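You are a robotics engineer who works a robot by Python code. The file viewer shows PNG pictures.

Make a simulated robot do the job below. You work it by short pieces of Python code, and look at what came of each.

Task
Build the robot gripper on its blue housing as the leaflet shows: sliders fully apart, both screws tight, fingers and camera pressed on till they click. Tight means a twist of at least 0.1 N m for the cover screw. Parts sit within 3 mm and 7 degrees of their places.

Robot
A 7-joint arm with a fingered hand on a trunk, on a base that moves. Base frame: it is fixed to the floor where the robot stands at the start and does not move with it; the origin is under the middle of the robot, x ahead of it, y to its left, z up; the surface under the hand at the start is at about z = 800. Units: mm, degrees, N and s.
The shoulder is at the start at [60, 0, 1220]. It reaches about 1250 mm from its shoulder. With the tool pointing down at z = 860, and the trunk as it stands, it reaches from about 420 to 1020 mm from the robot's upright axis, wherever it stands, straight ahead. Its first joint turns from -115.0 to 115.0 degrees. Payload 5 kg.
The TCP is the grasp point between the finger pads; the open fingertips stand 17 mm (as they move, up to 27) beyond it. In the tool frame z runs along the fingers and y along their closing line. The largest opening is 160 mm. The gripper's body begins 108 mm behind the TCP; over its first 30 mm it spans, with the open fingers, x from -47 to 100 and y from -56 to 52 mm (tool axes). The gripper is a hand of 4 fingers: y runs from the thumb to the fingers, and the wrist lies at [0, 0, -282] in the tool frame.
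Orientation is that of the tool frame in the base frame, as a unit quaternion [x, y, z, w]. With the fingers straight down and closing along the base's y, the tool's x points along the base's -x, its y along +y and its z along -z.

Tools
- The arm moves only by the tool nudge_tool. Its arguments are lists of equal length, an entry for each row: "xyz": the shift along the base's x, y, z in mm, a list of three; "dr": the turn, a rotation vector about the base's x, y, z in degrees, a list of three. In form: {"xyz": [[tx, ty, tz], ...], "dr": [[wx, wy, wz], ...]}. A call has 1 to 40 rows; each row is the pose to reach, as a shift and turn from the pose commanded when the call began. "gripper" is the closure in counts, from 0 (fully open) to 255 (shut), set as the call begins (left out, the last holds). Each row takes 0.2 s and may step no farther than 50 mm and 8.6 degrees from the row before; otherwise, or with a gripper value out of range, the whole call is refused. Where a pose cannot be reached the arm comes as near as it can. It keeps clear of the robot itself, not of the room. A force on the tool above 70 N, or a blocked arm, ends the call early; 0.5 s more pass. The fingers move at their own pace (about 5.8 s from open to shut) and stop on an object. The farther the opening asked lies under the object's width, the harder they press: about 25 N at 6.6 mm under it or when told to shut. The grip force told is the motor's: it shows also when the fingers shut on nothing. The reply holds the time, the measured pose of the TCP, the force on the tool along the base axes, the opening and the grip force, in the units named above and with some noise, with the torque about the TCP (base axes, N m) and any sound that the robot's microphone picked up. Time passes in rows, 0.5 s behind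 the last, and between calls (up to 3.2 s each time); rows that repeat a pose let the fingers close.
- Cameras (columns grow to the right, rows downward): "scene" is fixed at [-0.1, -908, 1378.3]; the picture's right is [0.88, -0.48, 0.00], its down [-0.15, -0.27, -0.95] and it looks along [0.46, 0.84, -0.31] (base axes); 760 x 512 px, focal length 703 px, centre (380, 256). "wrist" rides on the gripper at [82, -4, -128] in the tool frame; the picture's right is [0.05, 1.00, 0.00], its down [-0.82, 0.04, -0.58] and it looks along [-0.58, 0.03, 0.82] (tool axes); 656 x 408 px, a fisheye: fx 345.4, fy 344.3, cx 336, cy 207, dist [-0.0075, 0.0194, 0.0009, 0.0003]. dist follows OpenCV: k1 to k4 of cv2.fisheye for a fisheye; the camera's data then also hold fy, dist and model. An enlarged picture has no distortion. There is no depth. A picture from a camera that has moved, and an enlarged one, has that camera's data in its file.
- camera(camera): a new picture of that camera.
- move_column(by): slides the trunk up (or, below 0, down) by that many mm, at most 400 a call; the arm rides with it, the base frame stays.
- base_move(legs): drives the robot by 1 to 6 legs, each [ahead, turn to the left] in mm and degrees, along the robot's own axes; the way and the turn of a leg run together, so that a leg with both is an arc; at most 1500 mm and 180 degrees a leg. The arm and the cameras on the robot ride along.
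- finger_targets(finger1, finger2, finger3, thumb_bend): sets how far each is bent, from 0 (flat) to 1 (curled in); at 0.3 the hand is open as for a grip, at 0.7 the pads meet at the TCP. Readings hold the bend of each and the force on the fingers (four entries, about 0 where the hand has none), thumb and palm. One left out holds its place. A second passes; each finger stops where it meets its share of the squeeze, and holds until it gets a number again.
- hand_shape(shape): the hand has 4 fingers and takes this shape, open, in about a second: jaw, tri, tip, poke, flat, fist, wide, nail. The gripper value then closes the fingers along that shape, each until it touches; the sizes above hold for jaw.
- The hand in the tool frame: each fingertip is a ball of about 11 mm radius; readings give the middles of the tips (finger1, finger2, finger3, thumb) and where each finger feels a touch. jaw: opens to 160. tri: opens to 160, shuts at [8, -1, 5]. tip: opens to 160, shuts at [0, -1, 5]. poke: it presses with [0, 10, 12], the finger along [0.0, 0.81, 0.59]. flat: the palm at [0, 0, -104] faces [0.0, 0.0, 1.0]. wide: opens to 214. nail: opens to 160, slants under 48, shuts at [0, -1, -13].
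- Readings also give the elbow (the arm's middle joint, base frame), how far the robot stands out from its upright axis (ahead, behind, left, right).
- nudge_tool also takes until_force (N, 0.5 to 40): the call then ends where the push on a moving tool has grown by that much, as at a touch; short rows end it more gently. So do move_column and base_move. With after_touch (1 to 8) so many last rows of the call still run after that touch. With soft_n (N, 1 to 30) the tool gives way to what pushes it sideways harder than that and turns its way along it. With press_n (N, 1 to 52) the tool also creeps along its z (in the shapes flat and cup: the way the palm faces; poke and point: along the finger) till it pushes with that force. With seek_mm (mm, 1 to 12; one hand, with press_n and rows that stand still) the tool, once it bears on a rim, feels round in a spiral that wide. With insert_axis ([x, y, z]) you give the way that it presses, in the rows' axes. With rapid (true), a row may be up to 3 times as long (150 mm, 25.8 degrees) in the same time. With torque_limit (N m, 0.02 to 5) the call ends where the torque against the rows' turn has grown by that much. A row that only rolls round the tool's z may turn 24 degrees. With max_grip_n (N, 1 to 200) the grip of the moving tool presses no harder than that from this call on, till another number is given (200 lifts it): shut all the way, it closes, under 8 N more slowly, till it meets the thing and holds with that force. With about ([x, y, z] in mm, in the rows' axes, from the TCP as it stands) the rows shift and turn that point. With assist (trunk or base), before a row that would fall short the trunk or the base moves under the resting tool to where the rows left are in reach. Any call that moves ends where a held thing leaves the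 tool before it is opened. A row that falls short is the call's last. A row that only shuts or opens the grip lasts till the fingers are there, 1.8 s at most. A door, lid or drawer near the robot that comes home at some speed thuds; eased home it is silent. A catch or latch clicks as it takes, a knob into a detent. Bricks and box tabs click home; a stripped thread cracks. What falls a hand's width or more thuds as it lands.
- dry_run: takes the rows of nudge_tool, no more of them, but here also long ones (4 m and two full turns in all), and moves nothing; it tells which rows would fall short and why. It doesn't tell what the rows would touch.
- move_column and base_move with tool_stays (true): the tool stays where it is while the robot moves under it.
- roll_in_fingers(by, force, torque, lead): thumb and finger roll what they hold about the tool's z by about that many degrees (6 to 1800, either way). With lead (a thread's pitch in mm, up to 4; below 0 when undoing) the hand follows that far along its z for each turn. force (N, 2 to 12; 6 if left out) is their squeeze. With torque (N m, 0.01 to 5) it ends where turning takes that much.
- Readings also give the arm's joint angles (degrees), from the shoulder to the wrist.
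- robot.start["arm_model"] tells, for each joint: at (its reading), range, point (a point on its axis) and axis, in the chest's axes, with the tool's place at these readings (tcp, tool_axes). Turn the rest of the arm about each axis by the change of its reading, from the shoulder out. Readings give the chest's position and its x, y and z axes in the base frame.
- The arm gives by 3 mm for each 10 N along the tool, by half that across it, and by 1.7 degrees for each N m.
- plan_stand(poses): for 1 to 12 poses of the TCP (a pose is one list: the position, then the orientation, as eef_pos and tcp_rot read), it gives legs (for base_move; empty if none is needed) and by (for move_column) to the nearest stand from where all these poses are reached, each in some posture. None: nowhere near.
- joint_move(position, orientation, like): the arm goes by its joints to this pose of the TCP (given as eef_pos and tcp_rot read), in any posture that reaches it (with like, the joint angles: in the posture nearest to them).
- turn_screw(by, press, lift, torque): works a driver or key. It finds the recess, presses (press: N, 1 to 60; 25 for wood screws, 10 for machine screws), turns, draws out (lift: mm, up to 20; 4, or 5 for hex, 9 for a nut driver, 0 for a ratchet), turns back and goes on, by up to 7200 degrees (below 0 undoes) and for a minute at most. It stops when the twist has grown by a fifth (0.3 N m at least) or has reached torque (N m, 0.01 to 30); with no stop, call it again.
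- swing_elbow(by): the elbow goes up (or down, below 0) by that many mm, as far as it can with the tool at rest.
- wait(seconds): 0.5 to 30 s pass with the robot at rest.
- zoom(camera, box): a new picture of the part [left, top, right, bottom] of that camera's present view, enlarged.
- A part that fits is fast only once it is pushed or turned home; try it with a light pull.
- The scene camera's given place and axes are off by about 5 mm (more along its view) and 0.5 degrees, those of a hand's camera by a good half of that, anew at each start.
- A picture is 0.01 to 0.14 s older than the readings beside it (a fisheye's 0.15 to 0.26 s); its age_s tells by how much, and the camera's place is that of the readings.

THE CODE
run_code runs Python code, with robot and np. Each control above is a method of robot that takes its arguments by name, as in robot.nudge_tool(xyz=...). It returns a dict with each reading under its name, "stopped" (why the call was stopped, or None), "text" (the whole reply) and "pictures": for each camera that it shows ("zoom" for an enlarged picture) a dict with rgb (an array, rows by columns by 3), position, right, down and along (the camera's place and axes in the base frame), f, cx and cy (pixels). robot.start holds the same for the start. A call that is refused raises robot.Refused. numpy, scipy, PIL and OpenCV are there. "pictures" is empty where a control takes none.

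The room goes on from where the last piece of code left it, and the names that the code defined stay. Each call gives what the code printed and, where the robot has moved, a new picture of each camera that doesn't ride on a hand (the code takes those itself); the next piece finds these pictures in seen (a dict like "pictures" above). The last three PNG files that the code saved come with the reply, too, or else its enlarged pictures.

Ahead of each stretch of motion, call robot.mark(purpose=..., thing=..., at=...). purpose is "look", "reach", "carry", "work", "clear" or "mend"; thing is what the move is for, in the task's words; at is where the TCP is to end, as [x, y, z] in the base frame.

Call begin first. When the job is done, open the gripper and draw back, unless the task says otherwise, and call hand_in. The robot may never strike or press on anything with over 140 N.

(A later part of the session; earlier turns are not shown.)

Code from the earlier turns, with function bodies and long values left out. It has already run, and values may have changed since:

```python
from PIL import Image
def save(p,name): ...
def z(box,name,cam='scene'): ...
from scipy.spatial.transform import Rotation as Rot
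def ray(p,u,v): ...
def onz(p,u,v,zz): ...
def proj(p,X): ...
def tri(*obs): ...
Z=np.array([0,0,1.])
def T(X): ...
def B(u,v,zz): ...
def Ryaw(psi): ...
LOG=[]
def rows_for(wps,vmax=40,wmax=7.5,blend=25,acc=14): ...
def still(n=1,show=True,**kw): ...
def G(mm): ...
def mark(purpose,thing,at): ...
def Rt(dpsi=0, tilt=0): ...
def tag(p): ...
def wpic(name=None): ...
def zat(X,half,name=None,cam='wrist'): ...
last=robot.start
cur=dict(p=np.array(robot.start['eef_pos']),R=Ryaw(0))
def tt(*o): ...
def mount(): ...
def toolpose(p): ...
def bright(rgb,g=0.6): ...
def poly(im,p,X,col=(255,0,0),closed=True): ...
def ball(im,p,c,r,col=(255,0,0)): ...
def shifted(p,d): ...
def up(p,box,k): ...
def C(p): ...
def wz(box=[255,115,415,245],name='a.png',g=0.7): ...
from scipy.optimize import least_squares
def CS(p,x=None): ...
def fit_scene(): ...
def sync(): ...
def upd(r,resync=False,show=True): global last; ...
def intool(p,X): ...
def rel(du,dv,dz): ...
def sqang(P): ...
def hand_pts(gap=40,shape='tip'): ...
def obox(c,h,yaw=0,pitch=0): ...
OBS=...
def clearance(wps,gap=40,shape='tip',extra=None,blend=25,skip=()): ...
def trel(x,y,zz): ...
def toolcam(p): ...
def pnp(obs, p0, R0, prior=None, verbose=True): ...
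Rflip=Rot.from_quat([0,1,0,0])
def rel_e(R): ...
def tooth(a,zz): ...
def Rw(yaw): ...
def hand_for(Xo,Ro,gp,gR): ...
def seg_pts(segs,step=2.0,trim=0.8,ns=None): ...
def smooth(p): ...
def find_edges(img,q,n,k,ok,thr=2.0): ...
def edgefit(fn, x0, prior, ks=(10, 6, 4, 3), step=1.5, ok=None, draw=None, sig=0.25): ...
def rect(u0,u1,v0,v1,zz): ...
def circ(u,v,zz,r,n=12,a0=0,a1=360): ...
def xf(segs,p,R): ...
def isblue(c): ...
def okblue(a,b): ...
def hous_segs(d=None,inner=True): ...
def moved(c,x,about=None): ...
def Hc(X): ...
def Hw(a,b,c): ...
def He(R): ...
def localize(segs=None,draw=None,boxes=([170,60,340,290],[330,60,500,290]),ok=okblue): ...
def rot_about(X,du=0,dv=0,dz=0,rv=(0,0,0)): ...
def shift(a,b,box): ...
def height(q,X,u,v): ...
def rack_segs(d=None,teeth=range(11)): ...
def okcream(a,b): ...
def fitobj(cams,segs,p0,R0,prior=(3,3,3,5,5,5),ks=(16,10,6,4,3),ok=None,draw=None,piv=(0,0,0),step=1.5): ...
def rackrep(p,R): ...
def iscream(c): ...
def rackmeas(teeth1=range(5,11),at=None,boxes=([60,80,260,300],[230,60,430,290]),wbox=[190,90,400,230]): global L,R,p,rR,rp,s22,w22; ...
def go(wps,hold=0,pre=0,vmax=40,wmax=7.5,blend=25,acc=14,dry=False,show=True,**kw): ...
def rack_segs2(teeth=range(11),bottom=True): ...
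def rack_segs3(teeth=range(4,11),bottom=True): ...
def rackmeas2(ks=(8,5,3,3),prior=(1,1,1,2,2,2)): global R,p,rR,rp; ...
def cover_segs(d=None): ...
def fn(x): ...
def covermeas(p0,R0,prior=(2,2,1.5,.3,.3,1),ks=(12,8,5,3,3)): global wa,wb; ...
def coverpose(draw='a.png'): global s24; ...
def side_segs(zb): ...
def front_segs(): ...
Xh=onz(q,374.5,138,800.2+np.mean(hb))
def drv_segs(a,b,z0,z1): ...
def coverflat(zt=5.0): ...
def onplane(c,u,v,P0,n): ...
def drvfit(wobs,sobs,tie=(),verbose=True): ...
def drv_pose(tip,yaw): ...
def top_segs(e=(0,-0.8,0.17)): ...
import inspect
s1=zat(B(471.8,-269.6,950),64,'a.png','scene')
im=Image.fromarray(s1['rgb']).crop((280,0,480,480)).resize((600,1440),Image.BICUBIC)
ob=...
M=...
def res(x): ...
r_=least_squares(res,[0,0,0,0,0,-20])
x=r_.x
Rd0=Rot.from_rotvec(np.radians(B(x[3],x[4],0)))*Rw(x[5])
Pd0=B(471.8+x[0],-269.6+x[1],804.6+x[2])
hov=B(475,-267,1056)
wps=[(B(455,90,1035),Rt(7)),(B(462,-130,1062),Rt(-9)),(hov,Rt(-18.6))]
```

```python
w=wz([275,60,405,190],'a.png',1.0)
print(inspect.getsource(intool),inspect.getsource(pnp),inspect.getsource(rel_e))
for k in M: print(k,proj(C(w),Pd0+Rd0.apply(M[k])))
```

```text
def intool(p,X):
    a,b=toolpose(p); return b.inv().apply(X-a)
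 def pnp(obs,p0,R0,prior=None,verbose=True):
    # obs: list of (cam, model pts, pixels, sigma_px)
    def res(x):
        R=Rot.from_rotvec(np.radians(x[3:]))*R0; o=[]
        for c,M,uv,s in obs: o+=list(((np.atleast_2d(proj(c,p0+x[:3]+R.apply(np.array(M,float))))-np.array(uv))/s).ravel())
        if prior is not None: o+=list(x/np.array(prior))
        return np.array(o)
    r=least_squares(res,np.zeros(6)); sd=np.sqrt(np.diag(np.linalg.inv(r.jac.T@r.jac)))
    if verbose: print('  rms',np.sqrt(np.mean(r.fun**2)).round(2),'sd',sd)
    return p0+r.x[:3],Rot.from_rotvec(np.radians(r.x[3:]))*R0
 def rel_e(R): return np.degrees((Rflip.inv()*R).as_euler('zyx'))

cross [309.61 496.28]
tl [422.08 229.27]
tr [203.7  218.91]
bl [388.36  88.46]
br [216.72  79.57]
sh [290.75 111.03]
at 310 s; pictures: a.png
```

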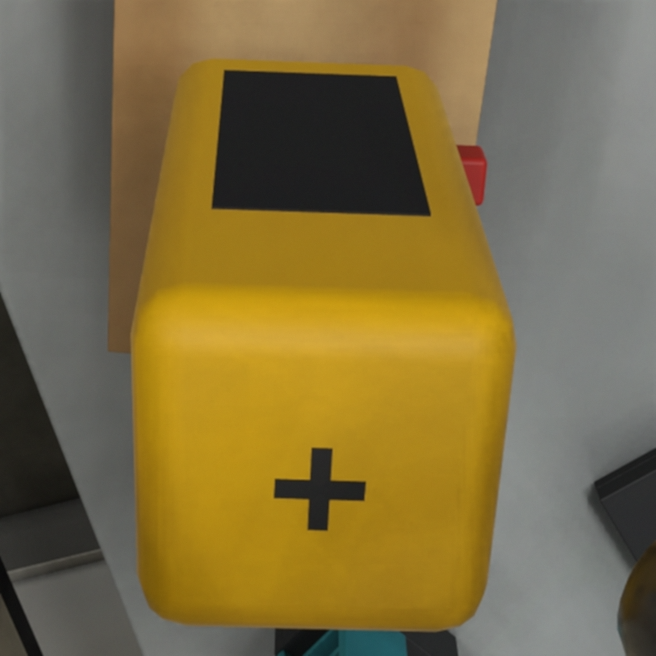

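```python
obw={'cross':(319.5,489),'tl':(430.5,215),'tr':(212.5,208),'bl':(397,77),'br':(224.5,70.5)}
P,R=pnp([(C(w),[M[k] for k in obw],list(obw.values()),1.2),(CS(s1),[M[k] for k in ob],list(ob.values()),2.5)],Pd0,Rd0)
print(T(P),T(np.degrees((R*Rw(0).inv()).as_rotvec())), T(R.apply(Z))*57.3)
for h in (0,130,221): print(h,T(P+R.apply([0,0,h])),intool(w,P+R.apply([0,0,h])))
print(rel_e(toolpose(w)[1].inv()*R))
```

```text
rms 1.28 sd [0.35 0.42 0.4  0.12 0.12 0.3 ]
[ 470.24 -267.77  804.14] [ -1.04   1.23 -17.86] [ 1.37  0.83 57.28]
0 [ 470.24 -267.77  804.14] [  4.75  -2.95 250.7 ]
130 [ 473.36 -265.88  934.08] [  2.35  -0.33 120.75]
221 [ 475.54 -264.55 1025.05] [ 0.67  1.5  29.78]
[ 0.55  1.06 -1.16]
at 310 s; pictures: none, as the robot has not moved
```

```python
off=cur['p']-toolpose(w)[0]
pg,Rg=hand_for(P,R,np.array([0.7,2.2,134.]),Rflip)
Rg=Rot.from_euler('z',-0.4,degrees=True)*Rg; pg=pg+off*np.array([1,1,0.5])
print(T(pg))
mark('reach','electric screwdriver',pg)
r=go([(pg-Rg.apply([0,0,95]),Rg),(pg,Rg)],hold=1,vmax=25,acc=9,blend=10,gripper=G(52))
w=wpic('a.png')
s=zat(B(475,-267,950),60,'b.png','scene')
```

```text
[ 472.74 -268.97  938.7 ]
t=312.4 T=[ 474.78 -267.75  939.9 ] cmd=[ 472.74 -268.97  938.7 ] rot=[ -0.83   1.04 -18.05] rerr=[ 0.17 -0.22  0.21]
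  F=[ 0.85 -0.04 -0.2 ] tq=[-0.01  0.02 -0.02] gap=51.9 grip=0.1 ff=[0.0, 0.0, 0.1, 0.0, 0.0, 0.0] stop=None []
at 312 s; pictures: scene, a.png, b.png
```

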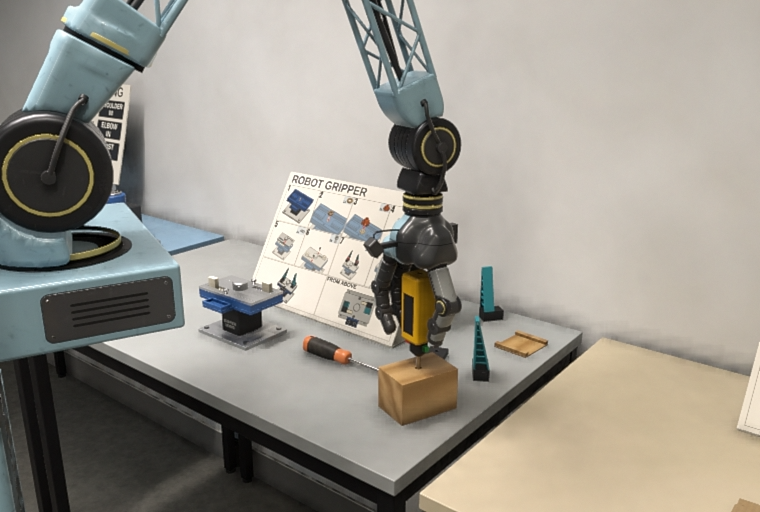

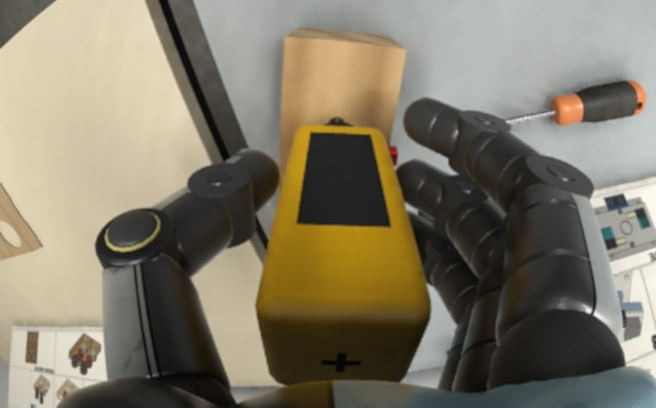

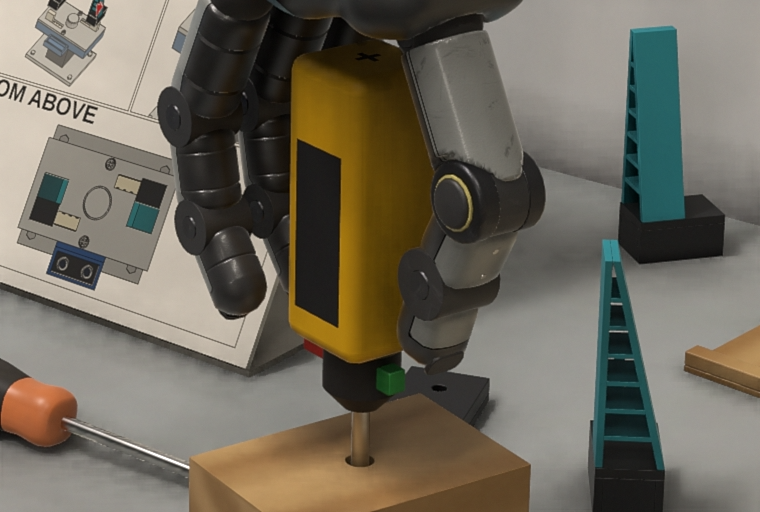

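```python
w=wz([200,105,480,385],'a.png',0.8)
for k in M: print(k,proj(C(w),P+R.apply(M[k])))
```

```text
cross [331.63 551.42]
tl [430.1 263.3]
tr [241.11 256.53]
bl [389.08  77.86]
br [267.1   72.49]
sh [321.01  57.32]
at 312 s; pictures: a.png
```

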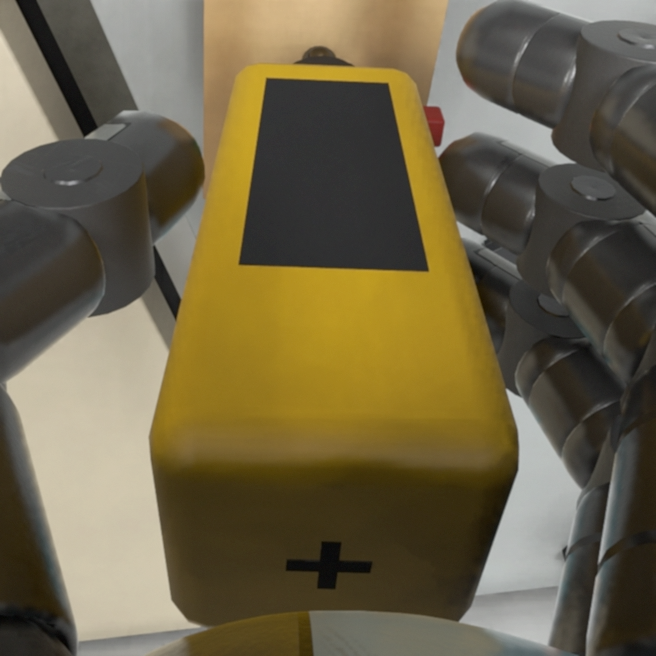

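```python
def dfit(w,obw):
    p_,R_=pnp([(toolcam(w),[M[k] for k in obw],list(obw.values()),1.2)],np.array([0,0,134.]),Rflip)
    print('tip',p_,'pinch',p_+R_.apply([0,0,130]),'rot',rel_e(R_)); return p_,R_
p_,R_=dfit(w,{'cross':(329,566.5),'tl':(428.5,270.5),'tr':(238.5,264),'bl':(388,83.5),'br':(266,78)})
pin=p_+R_.apply([0,0,130])
if abs(pin[0]-0.5)<1.3 and abs(pin[1]-2)<2:
    r=still(2,gripper=255,max_grip_n=200); print(r['fingertips'])
    w=wz([200,105,480,385],'a.png',0.8)
    s=zat(B(475,-267,950),60,'b.png','scene')
```

```text
rms 0.46 sd [0.64 0.64 0.3  0.17 0.24 0.46]
tip [  0.51   0.89 133.88] pinch [1.33 1.23 3.88] rot [ 0.24 -0.36 -0.15]
t=315.2 T=[ 474.47 -268.06  939.87] cmd=[ 472.74 -268.97  938.7 ] rot=[ -0.77   1.06 -18.08] rerr=[ 0.24 -0.22  0.19]
  F=[-0.51 -1.96 -0.1 ] tq=[-0.01  0.02  0.01] gap=25.3 grip=24.9 ff=[4.2, 12.4, 3.3, 0.1, 19.8, 0.1] stop=None ['mean force: [-0.19, -0.19, -0.05]', 'touch: [[21.4, 17.7, 0.8], [-0.2, 24.0, 5.6], [-20.0, 22.5, -11.2], [0.0, -18.3, 3.2]]']
[[30.1, 13.1, 3.6], [0.2, 31.9, 7.6], [-30.2, 3.3, 4.5], [-0.2, -27.2, 3.0]]
at 315 s; pictures: scene, a.png, b.png
```

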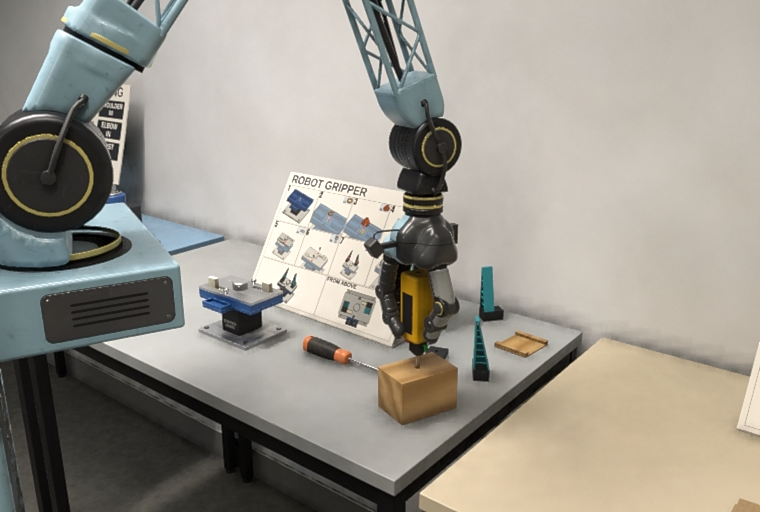

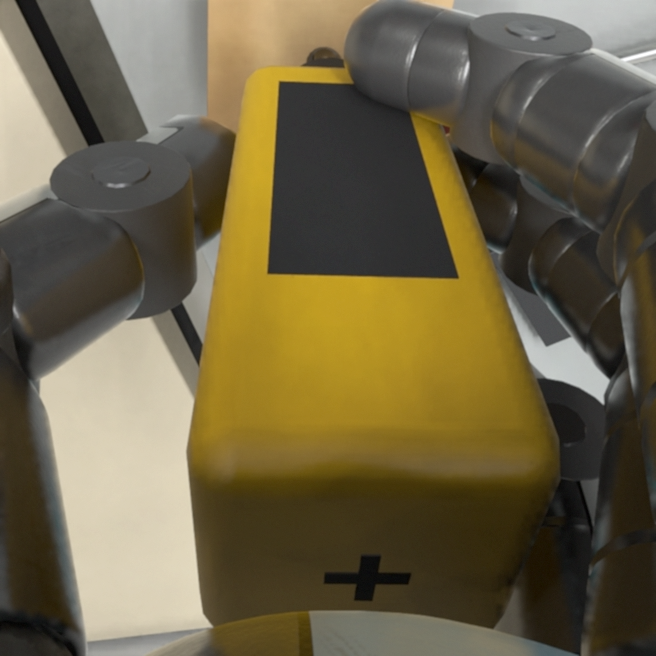

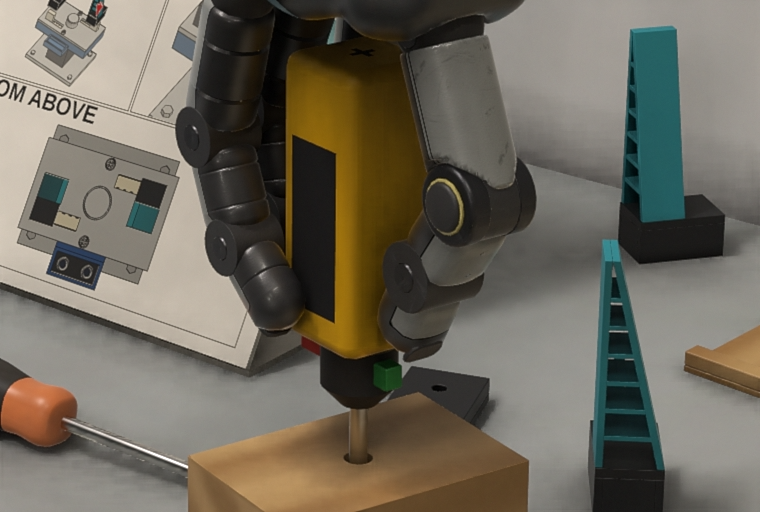

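```python
dp,dR=dfit(w,{'cross':(367.5,578.5),'tl':(458.5,278),'tr':(268,273.5),'br':(279,82)})
tipnow=cur['p']+cur['R'].apply(dp); print(T(tipnow))
Xb=Hw(35.95,-0.4,13.9); Xf=Hw(-34.85,-0.2,14.0)
p1=drv_pose(Xh+off*np.array([1,1,0])+B(-0.5,-0.3,-25),-18)
p2=drv_pose(Xh+B(-1,-1,85),-18)
p3=drv_pose(Xb+B(-5,-40,60),-18)
p4=drv_pose(Xb+B(0,0,16),-18)
mark('carry','electric screwdriver',p4[0])
r=go([p1,p2,p3,p4],hold=3,vmax=32,acc=7,blend=30)
w=wz([200,85,480,385],'a.png',0.8)
w2=wz([305,65,365,125],'b.png',0.8)
s=zat(Xb+10*Z,16,'c.png','scene')
```

```text
rms 0.53 sd [0.94 0.9  0.3  0.24 0.31 0.57]
tip [  0.66   1.5  132.79] pinch [1.12 4.12 2.82] rot [ 0.04 -0.21 -1.15]
[ 469.38 -269.25  805.94]
t=320.5 T=[ 535.48  168.47 1049.26] cmd=[ 532.95  168.64 1050.37] rot=[  1.32  -0.01 -17.77] rerr=[ 0.14 -0.06  0.27]
  F=[ 0.91 -0.93 -3.  ] tq=[-0.05 -0.01 -0.01] gap=24.6 grip=24.7 ff=[4.4, 15.5, 2.8, 0.1, 18.3, 0.1] stop=None ['mean force: [0.12, 0.1, -3.48]', 'touch: [[21.1, 19.3, 1.8], [-0.2, 24.9, 5.9], [-19.3, 22.8, -11.3], [0.6, -17.2, 3.2]]']
at 321 s; pictures: scene, a.png, b.png, c.png
```

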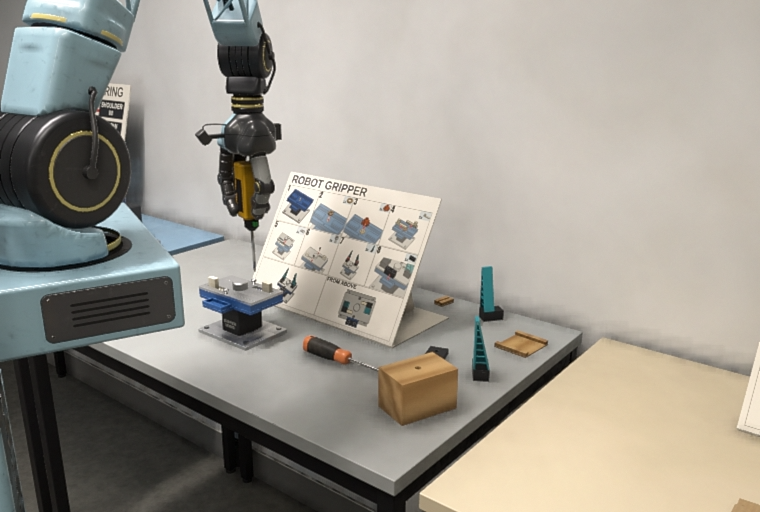

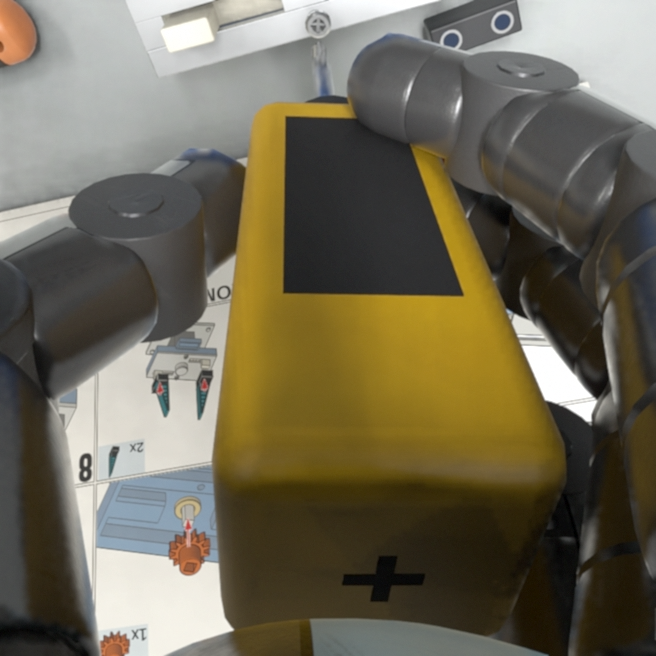

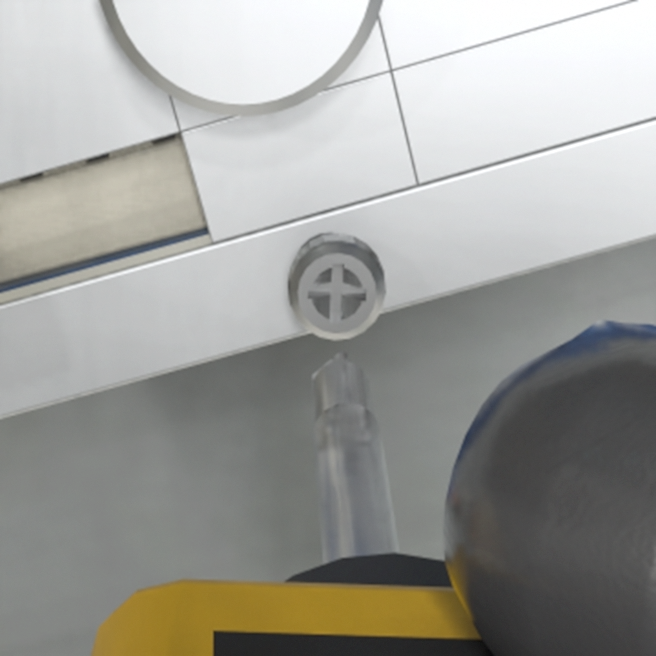

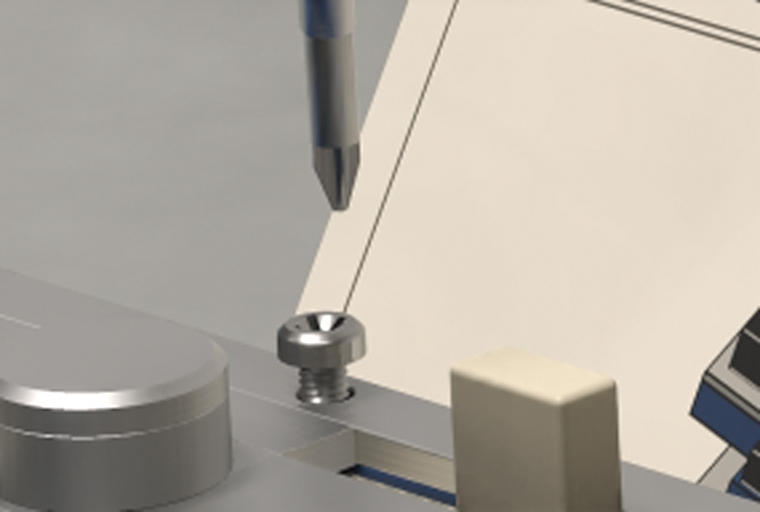

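```python
Xt=tt((C(w2),338,360),(CS(s),341,208)); Xs=tt((C(w2),336,293),(CS(s),322,322)); print('tip-head',T(Xt-Xs))
def dfit2(w,obw,w2,tip):
    p_,R_=pnp([(toolcam(w),[M[k] for k in obw],list(obw.values()),1.2),(toolcam(w2),[(0,0,0)],[tip],2)],np.array([0,0,134.]),Rflip)
    print('tip',p_,'pinch',p_+R_.apply([0,0,130]),'rot',rel_e(R_),'axis',T((toolpose(w)[1]*R_).apply(Z))*57.3); return p_,R_
dp,dR=dfit2(w,{'cross':(383.5,579.5),'tl':(463.5,296),'tr':(283,293.5),'br':(286,116.5)},w2,(338,360))
print(intool(w2,Xt))
wc1=wz([370,70,450,130],'a.png',0.6)
```

```text
[536.66 171.85 916.34] [0.51, 0.51]
[533.65 172.83 901.95] [0.69, 0.69]
tip-head [ 3.01 -0.98 14.39]
  rms 0.41 sd [0.21 0.21 0.27 0.07 0.09 0.38]
tip [ -1.09   0.46 133.17] pinch [1.04 4.93 3.27] rot [-0.07 -0.94 -1.97] axis [-0.5   0.87 57.29]
[ -0.54   0.56 132.97]
at 321 s; pictures: a.png
```

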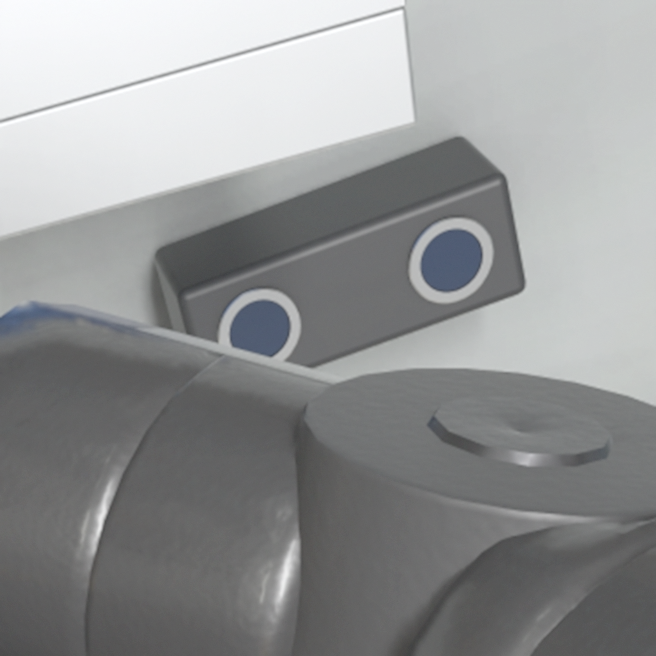

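```python
mark('work','back screw',rel(-3,1,-17))
r=go([(rel(-3.0,1.0,-12.5),None)],hold=3,vmax=6,acc=3)
w2=wz([305,65,365,125],'b.png',1.0)
s=zat(Xb+10*Z,16,'c.png','scene')
```

```text
t=322.0 T=[ 530.67  170.98 1037.87] cmd=[ 529.95  169.64 1037.87] rot=[  1.17   0.13 -17.82] rerr=[0.01 0.11 0.22]
  F=[ 0.33  0.51 -3.1 ] tq=[-0.03 -0.01 -0.04] gap=24.2 grip=24.6 ff=[4.3, 15.7, 2.9, 0.0, 18.9, 0.1] stop=None ['mean force: [-0.05, -0.26, -3.27]', 'touch: [[21.2, 18.7, 1.0], [-0.3, 25.1, 6.1], [-20.8, 22.6, -11.4], [0.9, -16.5, 3.1]]']
at 322 s; pictures: scene, b.png, c.png
```

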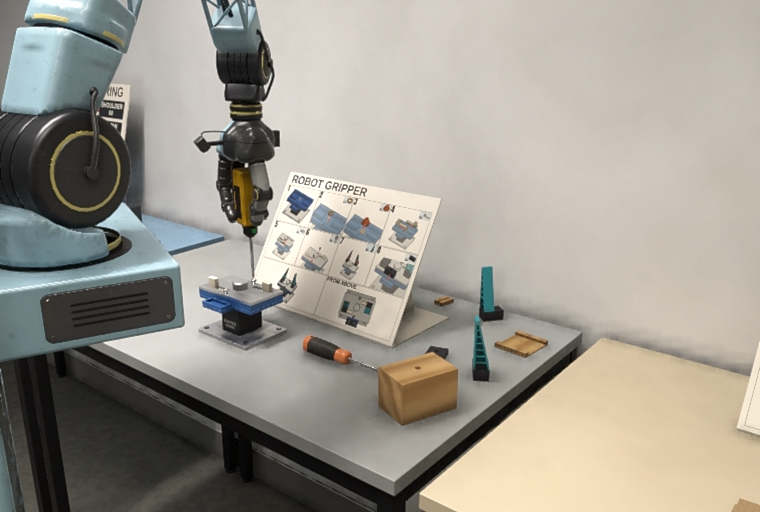

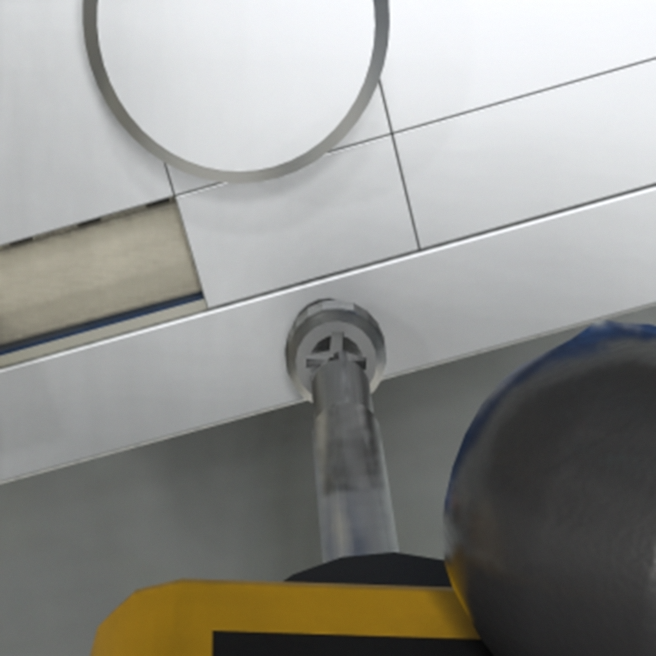

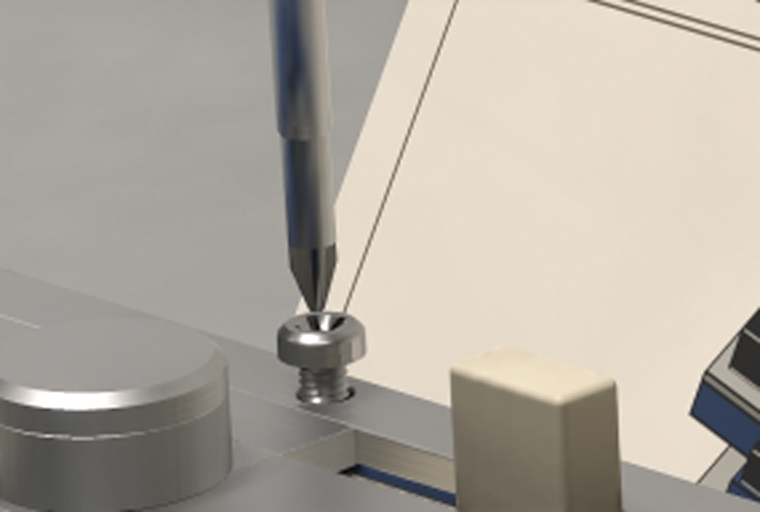

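```python
Xt=tt((C(w2),338,360),(CS(s),317,310)); Xs=tt((C(w2),336,361),(CS(s),322,322)); d=T(Xt-Xs); print('tip-head',d)
r=go([(rel(-d[0],-d[1],-1.5),None),(rel(-d[0],-d[1],-8),None)],hold=2,vmax=2,acc=2,blend=0.5,until_force=4)
w2=wz([305,65,365,125],'b.png',1.0)
s=zat(Xb+10*Z,16,'c.png','scene')
```

```text
[532.52 173.59 903.4 ] [0.16, 0.16]
[533.02 173.28 901.76] [0.11, 0.11]
tip-head [-0.5   0.31  1.64]
t=323.8 T=[ 530.89  170.6  1031.99] cmd=[ 530.89  170.6  1031.99] rot=[  1.25   0.18 -17.83] rerr=[0. 0. 0.]
  F=[ 0.11 -1.79 -1.9 ] tq=[-0.03  0.02  0.  ] gap=24.3 grip=25.3 ff=[4.5, 16.1, 3.1, 0.1, 19.8, 0.0] stop=stopped in row 6: the force on the tool changed by as much as was asked; the commanded pose now lies on the row's line, as far along as the tool got ['touch: [[21.2, 19.0, 1.7], [-0.2, 25.0, 6.7], [-19.8, 23.9, -11.7], [-0.2, -18.0, 2.6]]']
at 324 s; pictures: scene, b.png, c.png
```

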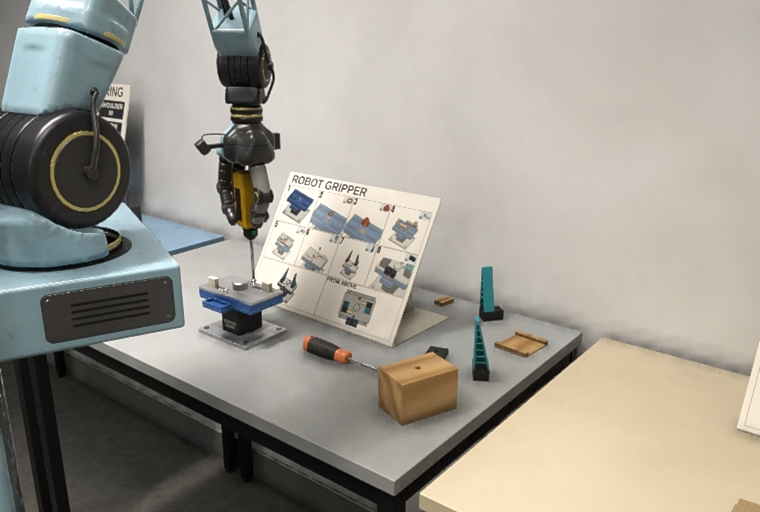

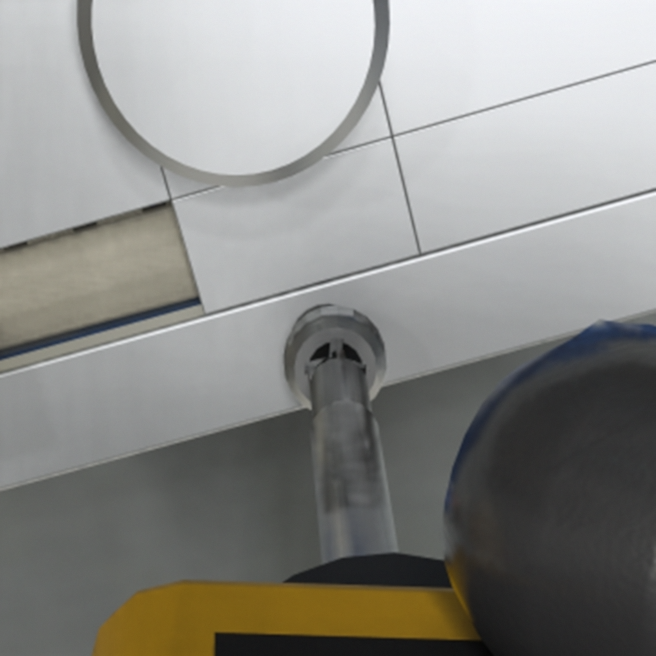

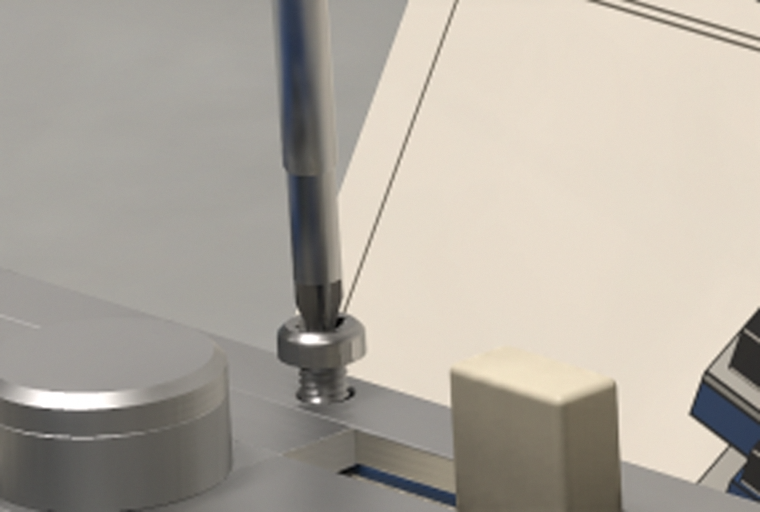

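```python
r=still(10,press_n=15,insert_axis=[0,0,-1]); print(r['text'])
w=wz([200,85,480,385],'a.png',0.8)
w2=wz([305,65,365,125],'b.png',1.0)
s=zat(Xb+10*Z,16,'c.png','scene')
```

```text
t=325.9 T=[ 531.42  171.19 1029.05] cmd=[ 531.42  171.19 1029.05] rot=[  1.42   0.06 -17.74] rerr=[0. 0. 0.]
  F=[-0.97 -0.24  9.8 ] tq=[-0.03  0.05  0.04] gap=24.8 grip=24.7 ff=[4.8, 17.1, 3.4, 0.0, 20.5, 0.1] stop=None ['mean force: [-0.31, -0.24, 8.6]', 'touch: [[22.2, 19.0, 1.1], [0.2, 25.1, 6.3], [-19.2, 22.8, -10.9], [0.3, -15.5, 2.9]]']
time: 325.9
eef_pos: [421.0, 366.7, 1028.4]
tcp_rot: [-0.047, 0.999, 0.011, -0.003]
wrist_force: [-0.8, -0.6, 9.8]
mean force: [-0.31, -0.24, 8.6]
torque: [-0.05, 0.03, 0.04]
finger_gap: 24.8
grasp_force: 24.7
shape: jaw
bend: [0.69, 0.59, 0.72, 0.62]
finger forces: [4.8, 17.1, 3.4, 0.0, 20.5, 0.1]
fingertips: [[30.1, 13.9, 5.8], [-0.6, 33.3, 5.9], [-29.6, 4.0, 6.1], [0.6, -26.5, 2.8]]
touch: [[22.2, 19.0, 1.1], [0.2, 25.1, 6.3], [-19.2, 22.8, -10.9], [0.3, -15.5, 2.9]]
joint angles: [-29.4, 22.2, 17.7, 125.2, -10.0, 33.3, -41.2]
elbow: [252.3, 119.7, 1668.9]
joints allow a turn about the tool's z of: [280.0, -180.0]
trunk travel left (down, up): [-577.0, 413.0]
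robot x, y, heading: [2.6, 3.6, -0.1]
stands out: [490.0, 310.0, 444.0, 350.0]
chest position: [-0.1, -0.6, 1221.9]
chest axes: [[1.0, 0.0, 0.0002], [0.0, 1.0, 0.0001], [-0.0002, -0.0001, 1.0]]
at 329 s; pictures: scene, a.png, b.png, c.png
```

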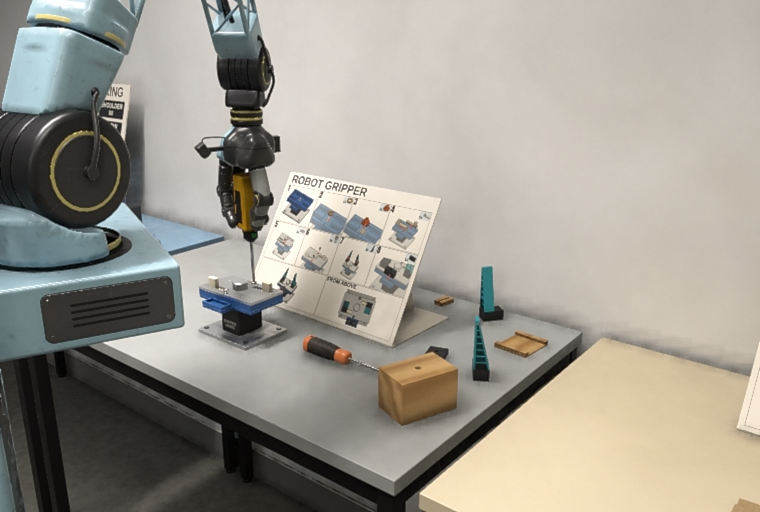

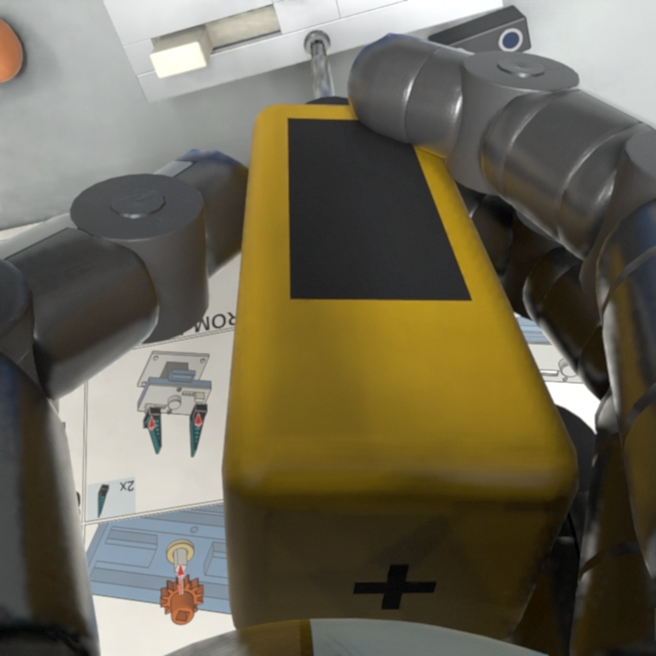

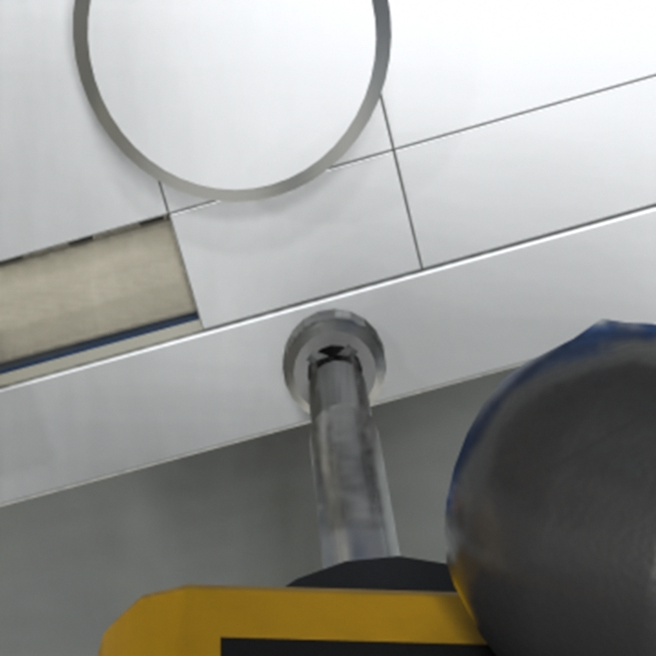

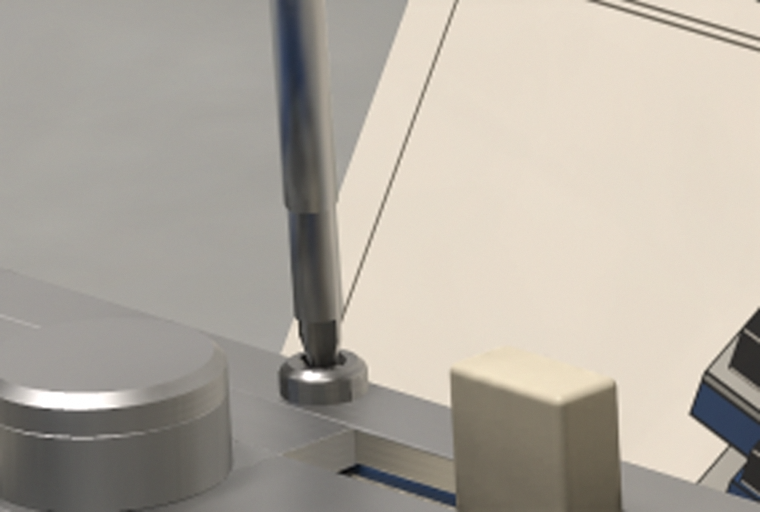

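```python
print(robot.camera(camera='wrist')['text'])
s_prev=s; w_prev=w2
r=still(6,press_n=16,insert_axis=[0,0,-1])
w2=wz([305,65,365,125],'b.png',1.0)
s=zat(Xb+10*Z,16,'c.png','scene')
```

```text
taken
t=331.0 T=[ 531.78  169.97 1025.81] cmd=[ 531.78  169.97 1025.81] rot=[  1.44  -0.04 -16.54] rerr=[0. 0. 0.]
  F=[-0.58 -0.08 13.5 ] tq=[0.1  0.05 0.65] gap=25.3 grip=25.1 ff=[6.7, 18.5, 3.5, 0.1, 20.5, 0.0] stop=None ['mean force: [0.73, -0.02, 10.24]', 'touch: [[21.4, 19.3, -1.0], [-1.5, 26.1, 6.3], [-20.3, 4.4, 4.1], [1.2, -16.2, 2.8]]', 'heard: click']
at 331 s; pictures: scene, b.png, c.png
```

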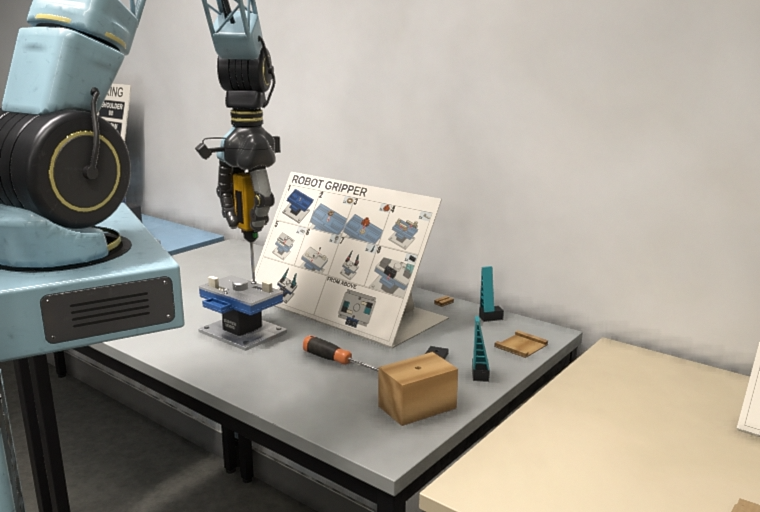

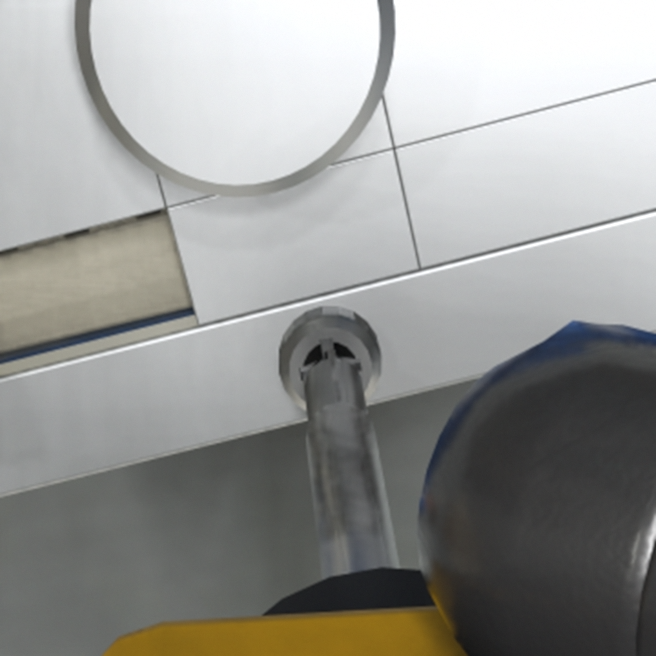

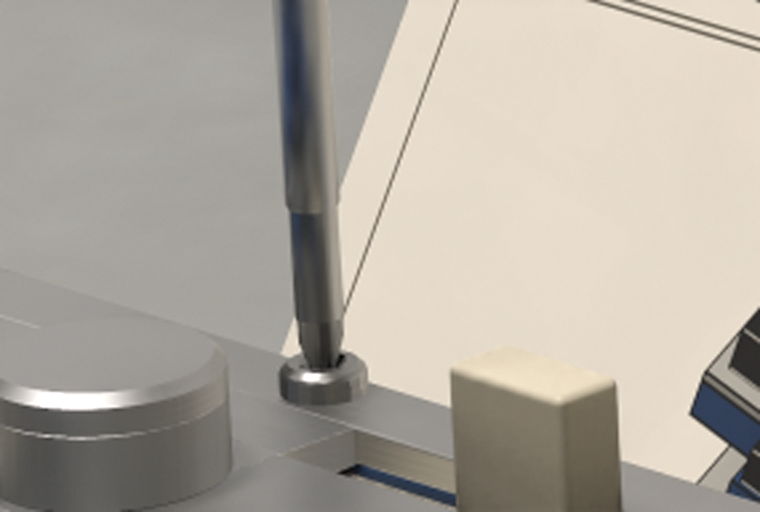

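```python
cur['R']=p4[1]; cur['p']=B(530.45,169.33,1025.8-4)
mark('reach','front screw',rel(-70.8,0.5,22))
r=go([(rel(0,0,33),None),(rel(-70.8,0.5,33),None),(rel(-70.8,0.5,21),None)],hold=3,vmax=18,acc=5,blend=10)
w=wz([200,85,480,385],'a.png',0.8)
w2=wz([305,65,365,125],'b.png',1.0)
s=zat(Xf+10*Z,16,'c.png','scene')
```

```text
t=333.7 T=[ 461.85  170.05 1042.71] cmd=[ 459.65  169.83 1042.8 ] rot=[  1.4   -0.12 -17.76] rerr=[ 0.2  -0.18  0.28]
  F=[ 1.1   0.29 -3.2 ] tq=[ 0.04 -0.11  0.01] gap=22.8 grip=24.9 ff=[6.3, 12.2, 7.6, 0.0, 18.4, 0.1] stop=None ['mean force: [1.07, 0.61, -2.97]', 'touch: [[21.5, 21.3, -6.4], [-1.1, 26.7, 7.5], [-21.7, 2.1, 2.6], [1.0, -15.3, 3.9]]']
at 334 s; pictures: scene, a.png, b.png, c.png
```

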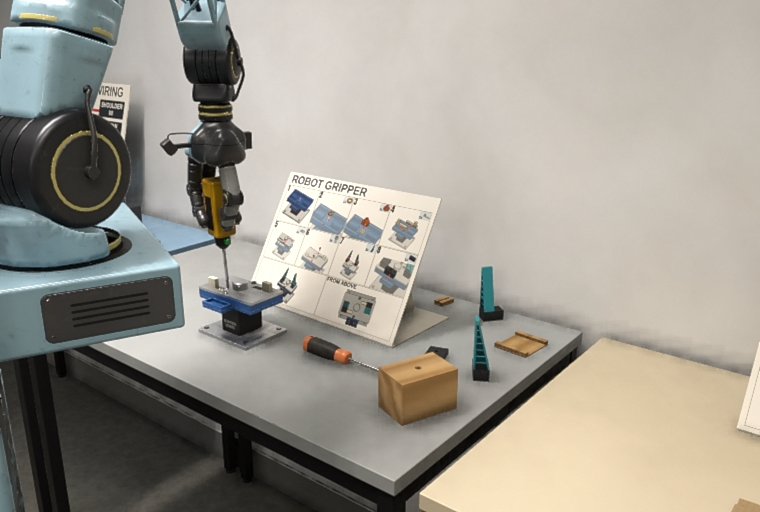

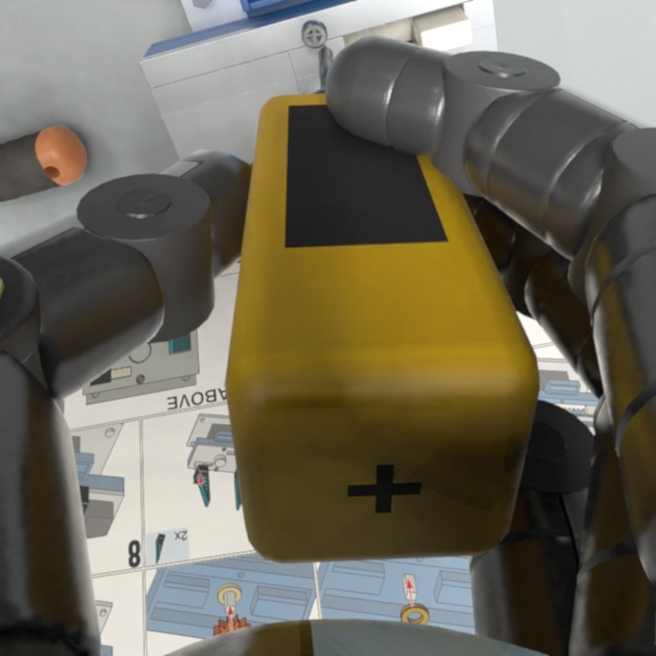

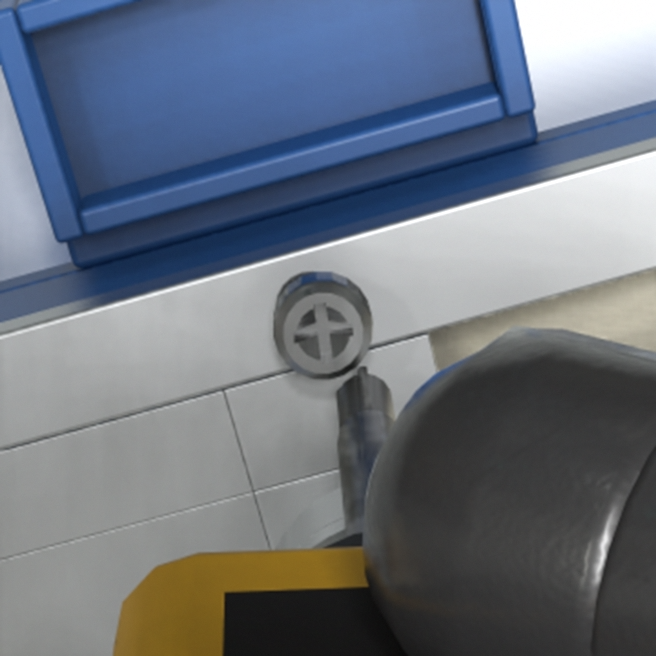

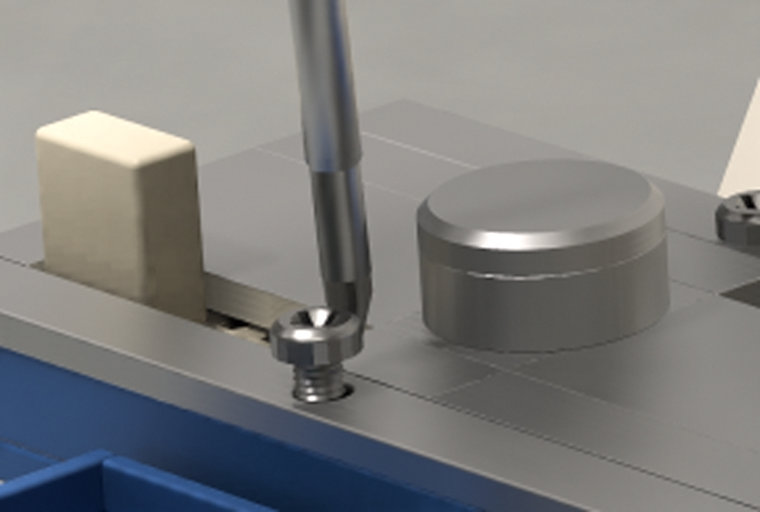

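```python
dp,dR=dfit2(w,{'cross':(385,489),'tl':(447.5,241),'tr':(285,247),'br':(289,106)},w2,(362,375))
Xt=tt((C(w2),362,375),(CS(s),354,344)); Xs=tt((C(w2),322,332),(CS(s),316,317)); d=T(Xt-Xs); print('tip-head',d, Hc(Xt),intool(w2,Xt))
s3=zat(cur['p']+B(0,0,10),45,'a.png','scene')
s4=zat(Hw(0,0,10),22,'b.png','scene')
print(last['fingertips'])
```

```text
rms 0.53 sd [0.23 0.22 0.39 0.07 0.1  0.4 ]
tip [ -6.27   3.41 145.04] pinch [-0.43  6.74 15.21] rot [ 4.38 -2.57 -1.47] axis [-2.34  0.82 57.25]
[469.63 175.11 896.07] [0.72, 0.72]
[461.93 172.38 902.48] [0.75, 0.75]
tip-head [ 7.7   2.73 -6.41] [-27.59   1.47   8.32] [ -6.11   3.61 146.76]
[[30.4, 9.7, 3.3], [0.1, 34.4, 7.7], [-29.5, 2.8, 4.1], [0.2, -24.8, 3.1]]
at 334 s; pictures: a.png, b.png
```

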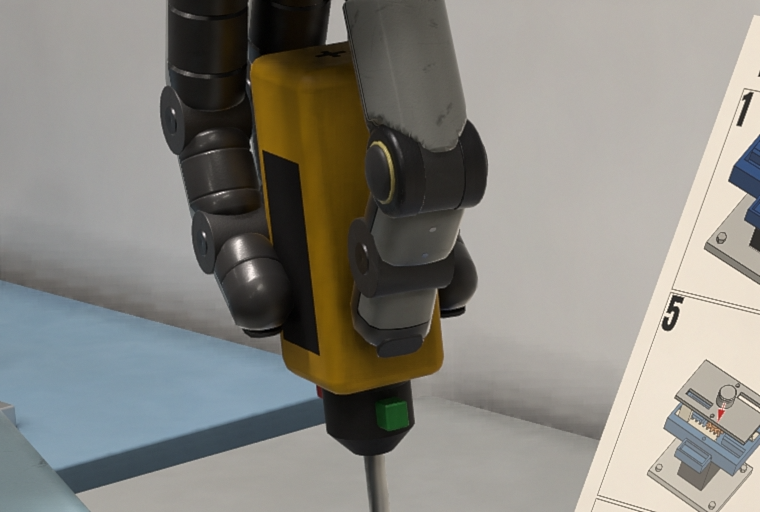

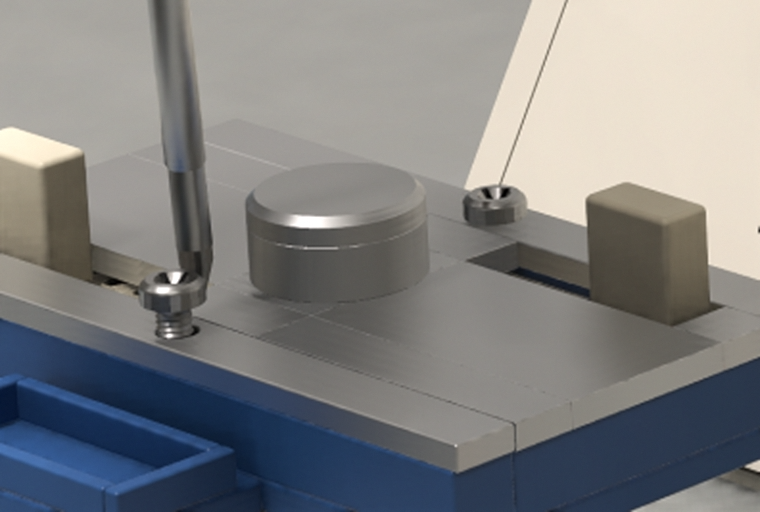

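```python
dp=np.array([-6.2,3.5,146.3])
tip0=cur['p']+cur['R'].apply(dp)
pa=(rel(0.5,0.2,11),None)
pb=rot_about(tip0,-7.7,-2.7,11.5,rv=(0.82,2.34,0))
mark('mend','front screw',pb[0])
r=go([pa,pb],hold=3,vmax=8,acc=4,blend=3)
w=wz([200,85,480,385],'a.png',0.8)
w2=wz([305,65,365,125],'b.png',1.0)
s=zat(Xf+10*Z,16,'c.png','scene')
```

```text
t=335.2 T=[ 459.7   164.83 1052.19] cmd=[ 457.92  165.04 1054.4 ] rot=[  1.57   2.72 -17.88] rerr=[-0.01  0.25  0.19]
  F=[-0.16  0.39 -2.5 ] tq=[-0.01 -0.01 -0.04] gap=22.8 grip=25.0 ff=[5.7, 12.3, 7.8, 0.0, 18.9, 0.0] stop=None ['mean force: [-0.08, -0.11, -3.03]', 'touch: [[22.3, 21.0, -4.7], [-0.7, 27.1, 6.3], [-22.3, 2.2, 2.6], [0.8, -14.7, 3.8]]']
at 335 s; pictures: scene, a.png, b.png, c.png
```

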